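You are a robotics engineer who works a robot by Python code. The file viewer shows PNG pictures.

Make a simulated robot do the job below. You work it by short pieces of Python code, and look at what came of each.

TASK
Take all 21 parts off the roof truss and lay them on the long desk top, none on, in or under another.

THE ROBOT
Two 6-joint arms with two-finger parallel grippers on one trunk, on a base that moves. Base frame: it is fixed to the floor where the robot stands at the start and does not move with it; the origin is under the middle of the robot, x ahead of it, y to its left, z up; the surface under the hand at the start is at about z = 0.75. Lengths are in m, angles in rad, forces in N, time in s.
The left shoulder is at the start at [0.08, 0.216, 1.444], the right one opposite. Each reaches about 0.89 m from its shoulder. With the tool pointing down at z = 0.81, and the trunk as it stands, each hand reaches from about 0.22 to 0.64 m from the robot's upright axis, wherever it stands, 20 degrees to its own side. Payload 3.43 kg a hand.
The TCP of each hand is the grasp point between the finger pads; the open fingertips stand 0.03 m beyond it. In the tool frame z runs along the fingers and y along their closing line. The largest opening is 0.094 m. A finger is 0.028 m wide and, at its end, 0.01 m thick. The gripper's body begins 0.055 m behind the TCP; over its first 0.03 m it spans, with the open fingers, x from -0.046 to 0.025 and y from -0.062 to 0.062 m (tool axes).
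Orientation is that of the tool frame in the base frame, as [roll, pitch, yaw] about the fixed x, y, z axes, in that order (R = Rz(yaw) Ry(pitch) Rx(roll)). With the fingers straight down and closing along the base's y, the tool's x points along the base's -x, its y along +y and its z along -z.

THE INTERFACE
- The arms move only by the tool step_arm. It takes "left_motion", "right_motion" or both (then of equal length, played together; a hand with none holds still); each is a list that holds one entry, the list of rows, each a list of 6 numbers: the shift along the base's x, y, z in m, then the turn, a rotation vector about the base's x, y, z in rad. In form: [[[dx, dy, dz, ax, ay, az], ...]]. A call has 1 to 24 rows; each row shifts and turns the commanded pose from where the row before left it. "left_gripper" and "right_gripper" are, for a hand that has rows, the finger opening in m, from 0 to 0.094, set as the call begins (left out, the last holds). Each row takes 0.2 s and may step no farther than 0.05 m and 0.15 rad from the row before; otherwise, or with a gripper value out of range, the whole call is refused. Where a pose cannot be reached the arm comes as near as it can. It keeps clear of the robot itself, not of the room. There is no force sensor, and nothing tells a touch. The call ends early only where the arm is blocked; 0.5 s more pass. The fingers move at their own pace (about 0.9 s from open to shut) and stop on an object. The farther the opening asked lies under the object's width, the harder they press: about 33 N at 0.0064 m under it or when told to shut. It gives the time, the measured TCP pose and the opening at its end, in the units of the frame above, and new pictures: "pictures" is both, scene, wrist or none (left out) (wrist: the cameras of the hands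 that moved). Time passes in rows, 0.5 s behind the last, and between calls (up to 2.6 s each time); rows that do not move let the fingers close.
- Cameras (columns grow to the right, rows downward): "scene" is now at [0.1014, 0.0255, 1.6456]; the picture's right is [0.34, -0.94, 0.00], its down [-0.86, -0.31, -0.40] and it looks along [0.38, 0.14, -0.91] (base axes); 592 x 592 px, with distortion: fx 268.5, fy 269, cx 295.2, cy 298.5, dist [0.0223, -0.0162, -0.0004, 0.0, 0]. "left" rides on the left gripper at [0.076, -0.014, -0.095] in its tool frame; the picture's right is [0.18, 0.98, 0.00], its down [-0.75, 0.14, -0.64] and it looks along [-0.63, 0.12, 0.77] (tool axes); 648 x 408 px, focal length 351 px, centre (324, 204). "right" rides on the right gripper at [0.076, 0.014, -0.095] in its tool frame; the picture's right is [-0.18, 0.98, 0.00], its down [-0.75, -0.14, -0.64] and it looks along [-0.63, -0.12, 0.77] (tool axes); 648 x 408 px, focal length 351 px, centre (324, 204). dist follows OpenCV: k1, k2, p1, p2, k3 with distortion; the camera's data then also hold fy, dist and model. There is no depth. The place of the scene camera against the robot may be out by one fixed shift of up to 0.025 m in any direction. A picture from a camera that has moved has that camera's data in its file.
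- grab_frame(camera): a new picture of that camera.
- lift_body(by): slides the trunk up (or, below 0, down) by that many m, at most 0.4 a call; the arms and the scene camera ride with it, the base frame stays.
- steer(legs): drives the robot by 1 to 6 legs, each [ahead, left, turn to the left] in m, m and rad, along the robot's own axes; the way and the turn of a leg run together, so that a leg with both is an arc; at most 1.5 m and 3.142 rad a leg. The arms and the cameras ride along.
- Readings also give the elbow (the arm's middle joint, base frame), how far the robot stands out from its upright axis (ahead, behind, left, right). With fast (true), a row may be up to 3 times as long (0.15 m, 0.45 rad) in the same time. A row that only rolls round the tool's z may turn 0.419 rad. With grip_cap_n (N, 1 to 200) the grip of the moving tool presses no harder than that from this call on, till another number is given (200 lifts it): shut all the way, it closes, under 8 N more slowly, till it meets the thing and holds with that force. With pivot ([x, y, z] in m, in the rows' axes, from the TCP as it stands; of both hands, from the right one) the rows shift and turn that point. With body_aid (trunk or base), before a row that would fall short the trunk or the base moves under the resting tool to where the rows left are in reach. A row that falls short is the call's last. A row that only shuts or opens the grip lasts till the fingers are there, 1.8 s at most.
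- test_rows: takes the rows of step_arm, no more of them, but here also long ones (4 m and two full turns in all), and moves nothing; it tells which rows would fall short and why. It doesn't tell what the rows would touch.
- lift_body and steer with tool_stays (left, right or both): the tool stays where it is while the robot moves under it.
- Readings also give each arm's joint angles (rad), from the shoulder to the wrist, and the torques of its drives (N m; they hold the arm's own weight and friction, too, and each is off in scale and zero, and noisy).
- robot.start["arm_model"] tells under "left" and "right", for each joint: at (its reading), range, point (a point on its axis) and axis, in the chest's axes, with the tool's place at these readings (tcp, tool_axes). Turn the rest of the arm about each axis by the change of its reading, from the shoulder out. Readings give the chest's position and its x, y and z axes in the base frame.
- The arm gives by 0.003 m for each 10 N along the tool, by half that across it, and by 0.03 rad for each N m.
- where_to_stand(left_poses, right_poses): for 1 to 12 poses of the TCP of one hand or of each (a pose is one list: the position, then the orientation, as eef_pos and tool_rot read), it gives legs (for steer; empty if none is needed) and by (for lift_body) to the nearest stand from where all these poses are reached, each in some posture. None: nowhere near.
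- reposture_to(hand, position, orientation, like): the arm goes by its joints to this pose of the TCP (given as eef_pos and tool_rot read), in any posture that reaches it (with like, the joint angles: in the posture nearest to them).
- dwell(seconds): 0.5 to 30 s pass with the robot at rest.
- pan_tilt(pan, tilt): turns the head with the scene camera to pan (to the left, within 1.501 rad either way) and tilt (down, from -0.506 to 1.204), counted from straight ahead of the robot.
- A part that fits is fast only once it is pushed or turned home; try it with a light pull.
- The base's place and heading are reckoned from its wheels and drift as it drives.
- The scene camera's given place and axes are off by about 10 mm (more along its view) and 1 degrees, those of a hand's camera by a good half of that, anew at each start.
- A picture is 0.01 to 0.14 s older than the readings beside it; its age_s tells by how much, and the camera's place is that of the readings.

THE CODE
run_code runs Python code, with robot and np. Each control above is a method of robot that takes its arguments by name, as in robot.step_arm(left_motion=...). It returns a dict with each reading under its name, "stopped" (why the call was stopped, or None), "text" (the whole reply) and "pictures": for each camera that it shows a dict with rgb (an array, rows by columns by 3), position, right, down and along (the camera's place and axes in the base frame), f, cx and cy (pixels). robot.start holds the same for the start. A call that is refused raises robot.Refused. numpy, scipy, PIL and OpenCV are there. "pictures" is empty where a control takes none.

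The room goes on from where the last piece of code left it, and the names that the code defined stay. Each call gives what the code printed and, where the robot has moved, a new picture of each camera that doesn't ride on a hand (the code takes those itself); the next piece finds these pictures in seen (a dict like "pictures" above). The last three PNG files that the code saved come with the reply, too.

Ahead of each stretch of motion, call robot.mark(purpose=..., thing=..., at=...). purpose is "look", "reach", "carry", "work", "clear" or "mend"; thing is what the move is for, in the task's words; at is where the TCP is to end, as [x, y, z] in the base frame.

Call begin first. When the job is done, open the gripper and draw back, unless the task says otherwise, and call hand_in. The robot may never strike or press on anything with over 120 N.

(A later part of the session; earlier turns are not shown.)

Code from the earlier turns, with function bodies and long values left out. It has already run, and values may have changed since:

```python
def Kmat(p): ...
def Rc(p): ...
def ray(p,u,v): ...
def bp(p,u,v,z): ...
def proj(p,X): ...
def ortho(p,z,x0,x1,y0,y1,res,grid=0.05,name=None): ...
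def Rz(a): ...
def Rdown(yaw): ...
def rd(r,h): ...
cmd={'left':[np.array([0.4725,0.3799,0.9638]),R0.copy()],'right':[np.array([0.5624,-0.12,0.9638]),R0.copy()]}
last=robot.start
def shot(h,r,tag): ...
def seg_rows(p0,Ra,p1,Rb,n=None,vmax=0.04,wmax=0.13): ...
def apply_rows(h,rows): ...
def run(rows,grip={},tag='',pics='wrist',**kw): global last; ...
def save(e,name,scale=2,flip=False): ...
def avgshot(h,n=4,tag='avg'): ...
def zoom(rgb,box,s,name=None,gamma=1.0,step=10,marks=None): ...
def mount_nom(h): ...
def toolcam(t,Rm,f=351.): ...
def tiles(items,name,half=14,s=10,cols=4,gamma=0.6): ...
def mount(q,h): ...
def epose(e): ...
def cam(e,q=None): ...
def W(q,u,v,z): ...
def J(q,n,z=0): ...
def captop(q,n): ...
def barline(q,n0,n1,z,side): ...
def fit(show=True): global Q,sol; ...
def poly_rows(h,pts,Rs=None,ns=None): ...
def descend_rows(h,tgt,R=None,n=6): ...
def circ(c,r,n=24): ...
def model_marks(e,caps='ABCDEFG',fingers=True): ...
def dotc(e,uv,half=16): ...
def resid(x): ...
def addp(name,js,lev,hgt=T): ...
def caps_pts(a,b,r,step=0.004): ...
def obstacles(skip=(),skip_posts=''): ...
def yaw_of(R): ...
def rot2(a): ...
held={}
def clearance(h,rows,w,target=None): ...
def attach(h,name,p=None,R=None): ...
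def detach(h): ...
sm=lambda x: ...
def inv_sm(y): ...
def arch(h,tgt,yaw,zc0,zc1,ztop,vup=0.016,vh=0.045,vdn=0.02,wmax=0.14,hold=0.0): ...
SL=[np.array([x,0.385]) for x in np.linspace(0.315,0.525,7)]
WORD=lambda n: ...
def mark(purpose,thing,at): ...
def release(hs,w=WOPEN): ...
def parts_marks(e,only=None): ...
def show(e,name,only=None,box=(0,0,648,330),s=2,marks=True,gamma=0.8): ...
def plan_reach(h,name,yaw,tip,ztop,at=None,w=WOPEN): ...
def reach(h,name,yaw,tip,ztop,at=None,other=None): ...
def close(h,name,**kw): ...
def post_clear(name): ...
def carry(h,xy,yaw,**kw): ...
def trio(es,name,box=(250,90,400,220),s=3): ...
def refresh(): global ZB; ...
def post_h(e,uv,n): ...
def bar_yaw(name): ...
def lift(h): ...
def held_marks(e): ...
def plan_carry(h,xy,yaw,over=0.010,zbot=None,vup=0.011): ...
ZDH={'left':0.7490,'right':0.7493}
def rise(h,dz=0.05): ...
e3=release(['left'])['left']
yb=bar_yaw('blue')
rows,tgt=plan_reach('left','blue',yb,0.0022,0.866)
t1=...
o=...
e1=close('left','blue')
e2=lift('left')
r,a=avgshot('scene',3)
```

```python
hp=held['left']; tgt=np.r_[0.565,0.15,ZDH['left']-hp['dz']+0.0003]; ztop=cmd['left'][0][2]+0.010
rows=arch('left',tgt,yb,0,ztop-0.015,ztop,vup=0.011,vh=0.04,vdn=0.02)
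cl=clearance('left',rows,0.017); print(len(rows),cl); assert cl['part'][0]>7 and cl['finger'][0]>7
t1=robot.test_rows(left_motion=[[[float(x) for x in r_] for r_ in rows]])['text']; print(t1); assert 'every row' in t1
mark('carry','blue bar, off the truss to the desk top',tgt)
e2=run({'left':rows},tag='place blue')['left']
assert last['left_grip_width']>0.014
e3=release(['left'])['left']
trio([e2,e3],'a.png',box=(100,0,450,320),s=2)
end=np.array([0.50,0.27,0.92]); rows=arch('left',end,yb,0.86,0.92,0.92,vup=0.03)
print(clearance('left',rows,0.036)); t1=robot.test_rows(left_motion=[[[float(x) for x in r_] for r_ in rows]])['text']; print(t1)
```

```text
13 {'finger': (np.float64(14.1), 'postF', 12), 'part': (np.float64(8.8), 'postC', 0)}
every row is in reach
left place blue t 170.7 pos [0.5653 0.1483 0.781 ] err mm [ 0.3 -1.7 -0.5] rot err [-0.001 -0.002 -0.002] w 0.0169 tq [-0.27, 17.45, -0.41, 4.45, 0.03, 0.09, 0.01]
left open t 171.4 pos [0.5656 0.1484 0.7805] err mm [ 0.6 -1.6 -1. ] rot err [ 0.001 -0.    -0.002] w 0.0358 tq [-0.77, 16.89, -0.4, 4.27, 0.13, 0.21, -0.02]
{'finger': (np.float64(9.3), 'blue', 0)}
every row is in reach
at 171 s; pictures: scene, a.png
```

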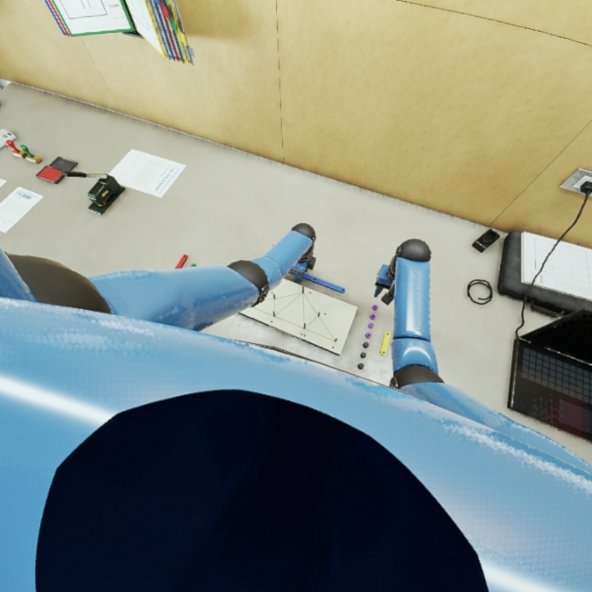

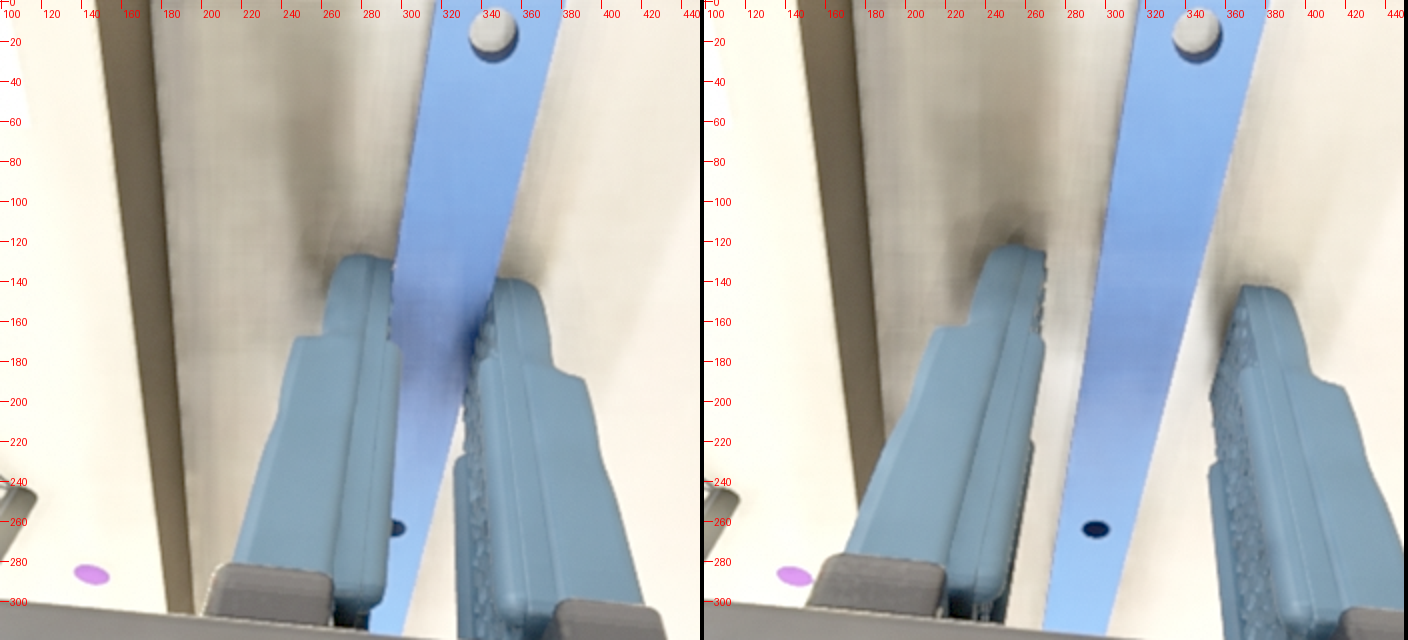

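```python
endL=np.array([0.34,0.12,0.94]); endR=np.array([0.42,-0.29,0.95])
r1=seg_rows(cmd['left'][0],cmd['left'][1],cmd['left'][0]+[-0.004,0,0.09],cmd['left'][1],n=5)
pL=cmd['left'][0]+[-0.004,0,0.09]
r2=seg_rows(pL,cmd['left'][1],endL,cmd['left'][1],n=8); r3=seg_rows(cmd['right'][0],cmd['right'][1],endR,cmd['right'][1],n=8)
f=lambda rows:[[[float(x) for x in r_] for r_ in rows]]
ta,tb=robot.test_rows(left_motion=f(r1+r2))['text'],robot.test_rows(right_motion=f(r3))['text']; print(ta,tb,clearance('left',r1,0.036))
assert 'every row' in ta and 'every row' in tb
mark('clear','blue bar on the desk top',endL)
run({'left':r1},tag='up')
o=run({'left':r2,'right':r3},grip={'left':0.094,'right':0.094},tag='back')
r,a=avgshot('scene',5); sc=dict(r['pictures']['scene']); sc['rgb']=a
zoom(a,(140,230,440,400),5,'a.png',1.0,0)
show(o['left'],'l.png',marks=False); show(o['right'],'r.png',marks=False)
```

```text
every row is in reach every row is in reach {'finger': (np.float64(9.1), 'blue', 0)}
left up t 172.8 pos [0.5603 0.1504 0.8716] err mm [-0.7  0.4  0.1] rot err [ 0.001 -0.002 -0.002] w 0.0358 tq [-1.19, 16.44, -0.38, 4.55, 0.13, 0.17, 0.0]
left back t 174.8 pos [0.3399 0.1202 0.9396] err mm [-0.1  0.2 -0.4] rot err [-0.001 -0.001  0.   ] w 0.0941 tq [-0.6, 6.35, -0.53, 4.85, 0.24, 0.06, 0.0]
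right back t 174.8 pos [ 0.4209 -0.2891  0.9527] err mm [0.9 0.9 2.7] rot err [ 0.004 -0.001  0.001] w 0.0941 tq [-1.34, 10.27, -0.61, 8.88, -0.33, -0.13, 0.01]
at 175 s; pictures: scene, a.png, l.png, r.png
```

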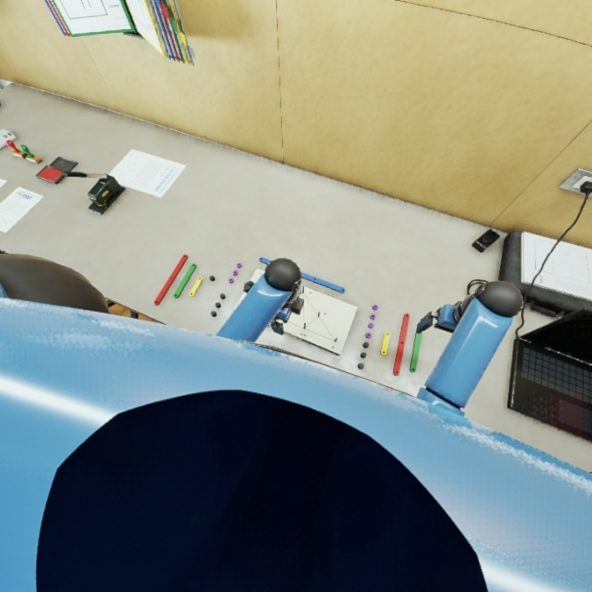

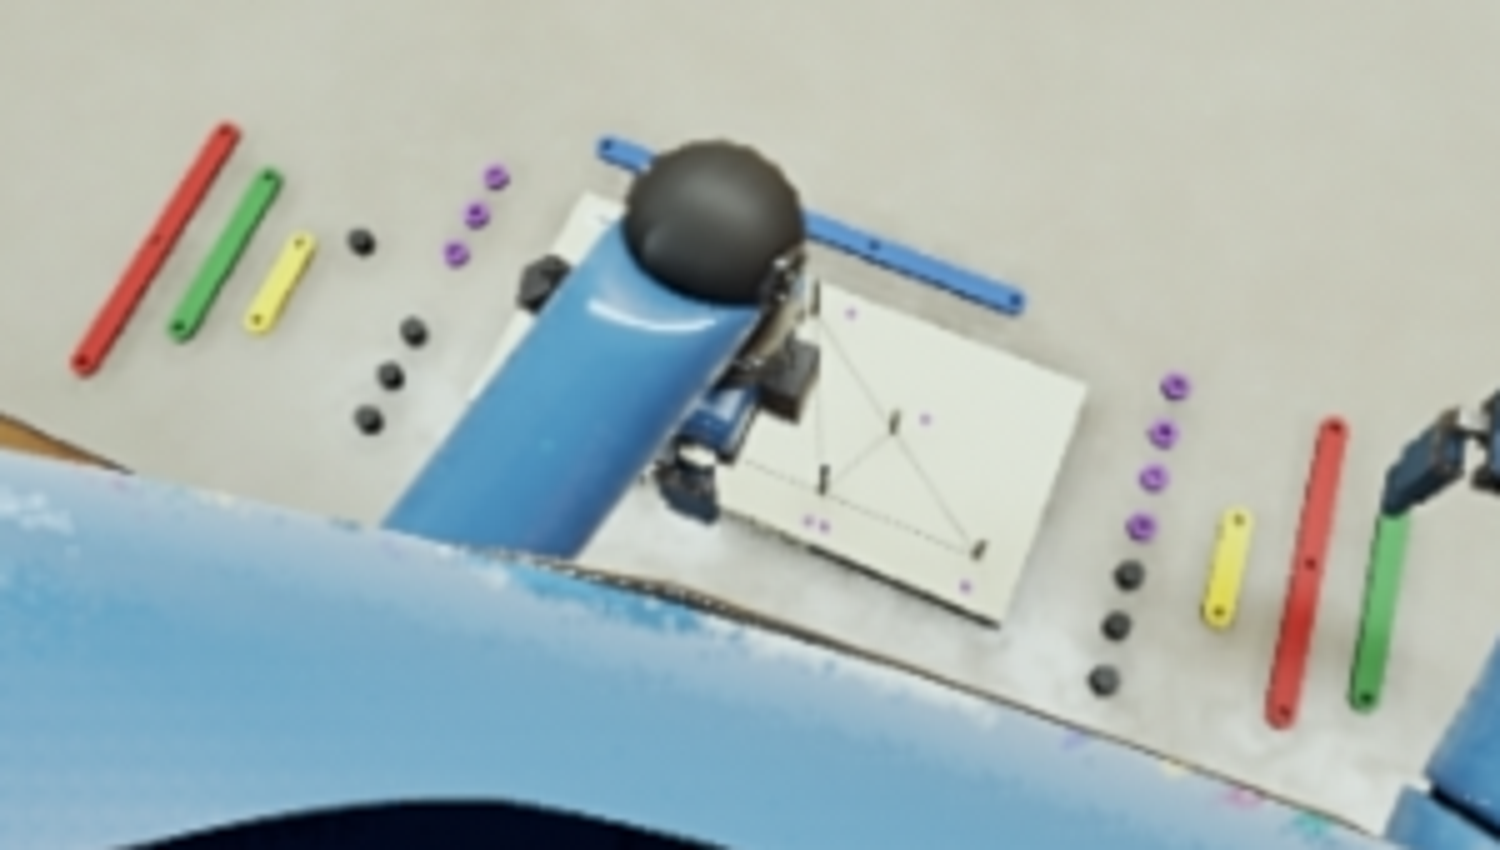

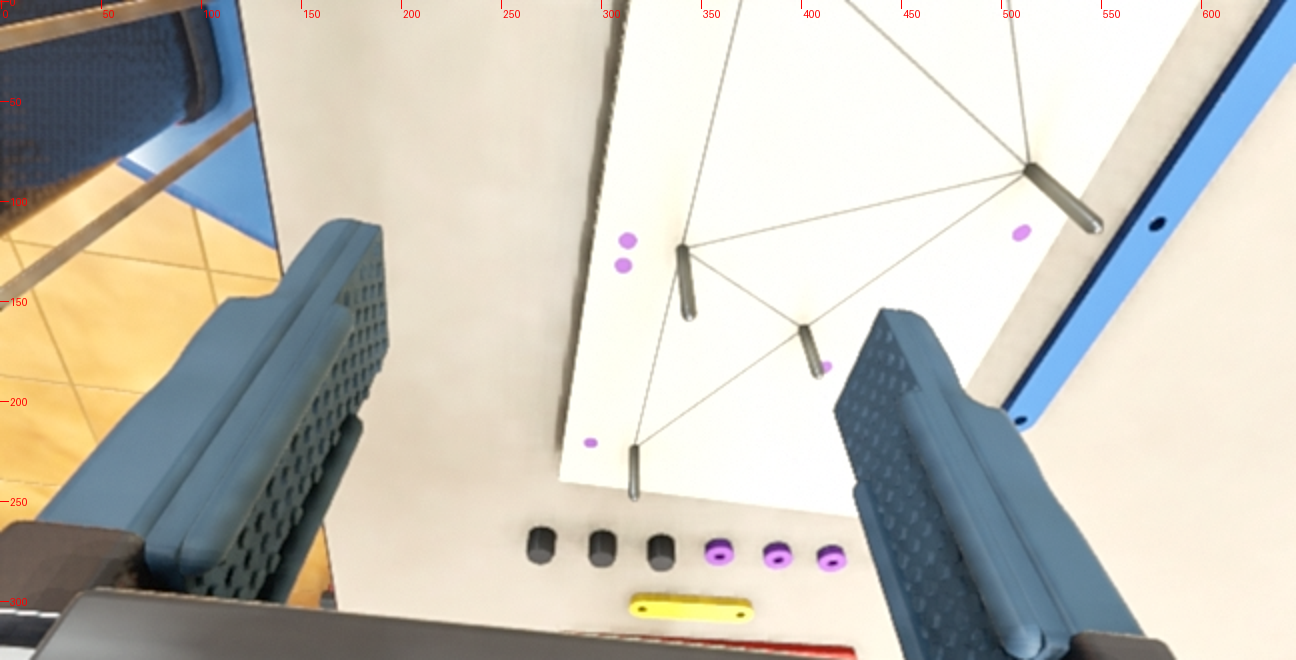

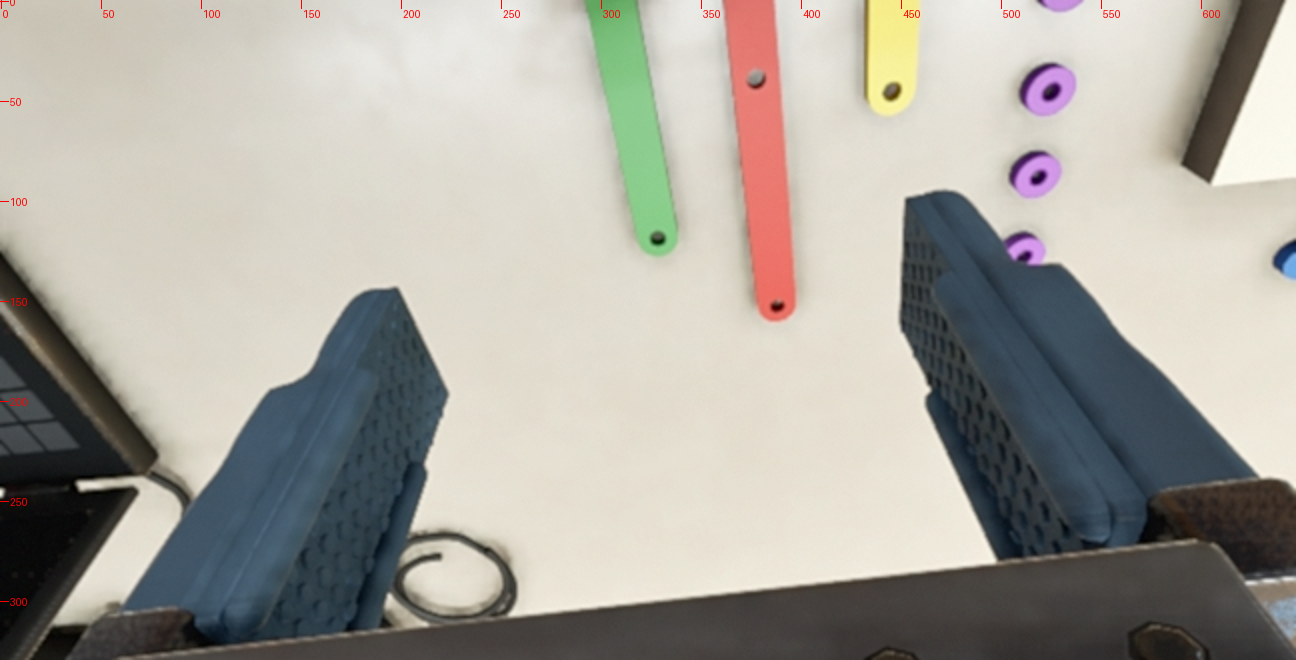

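Request:
hand_in()

```text
Handed in.
```

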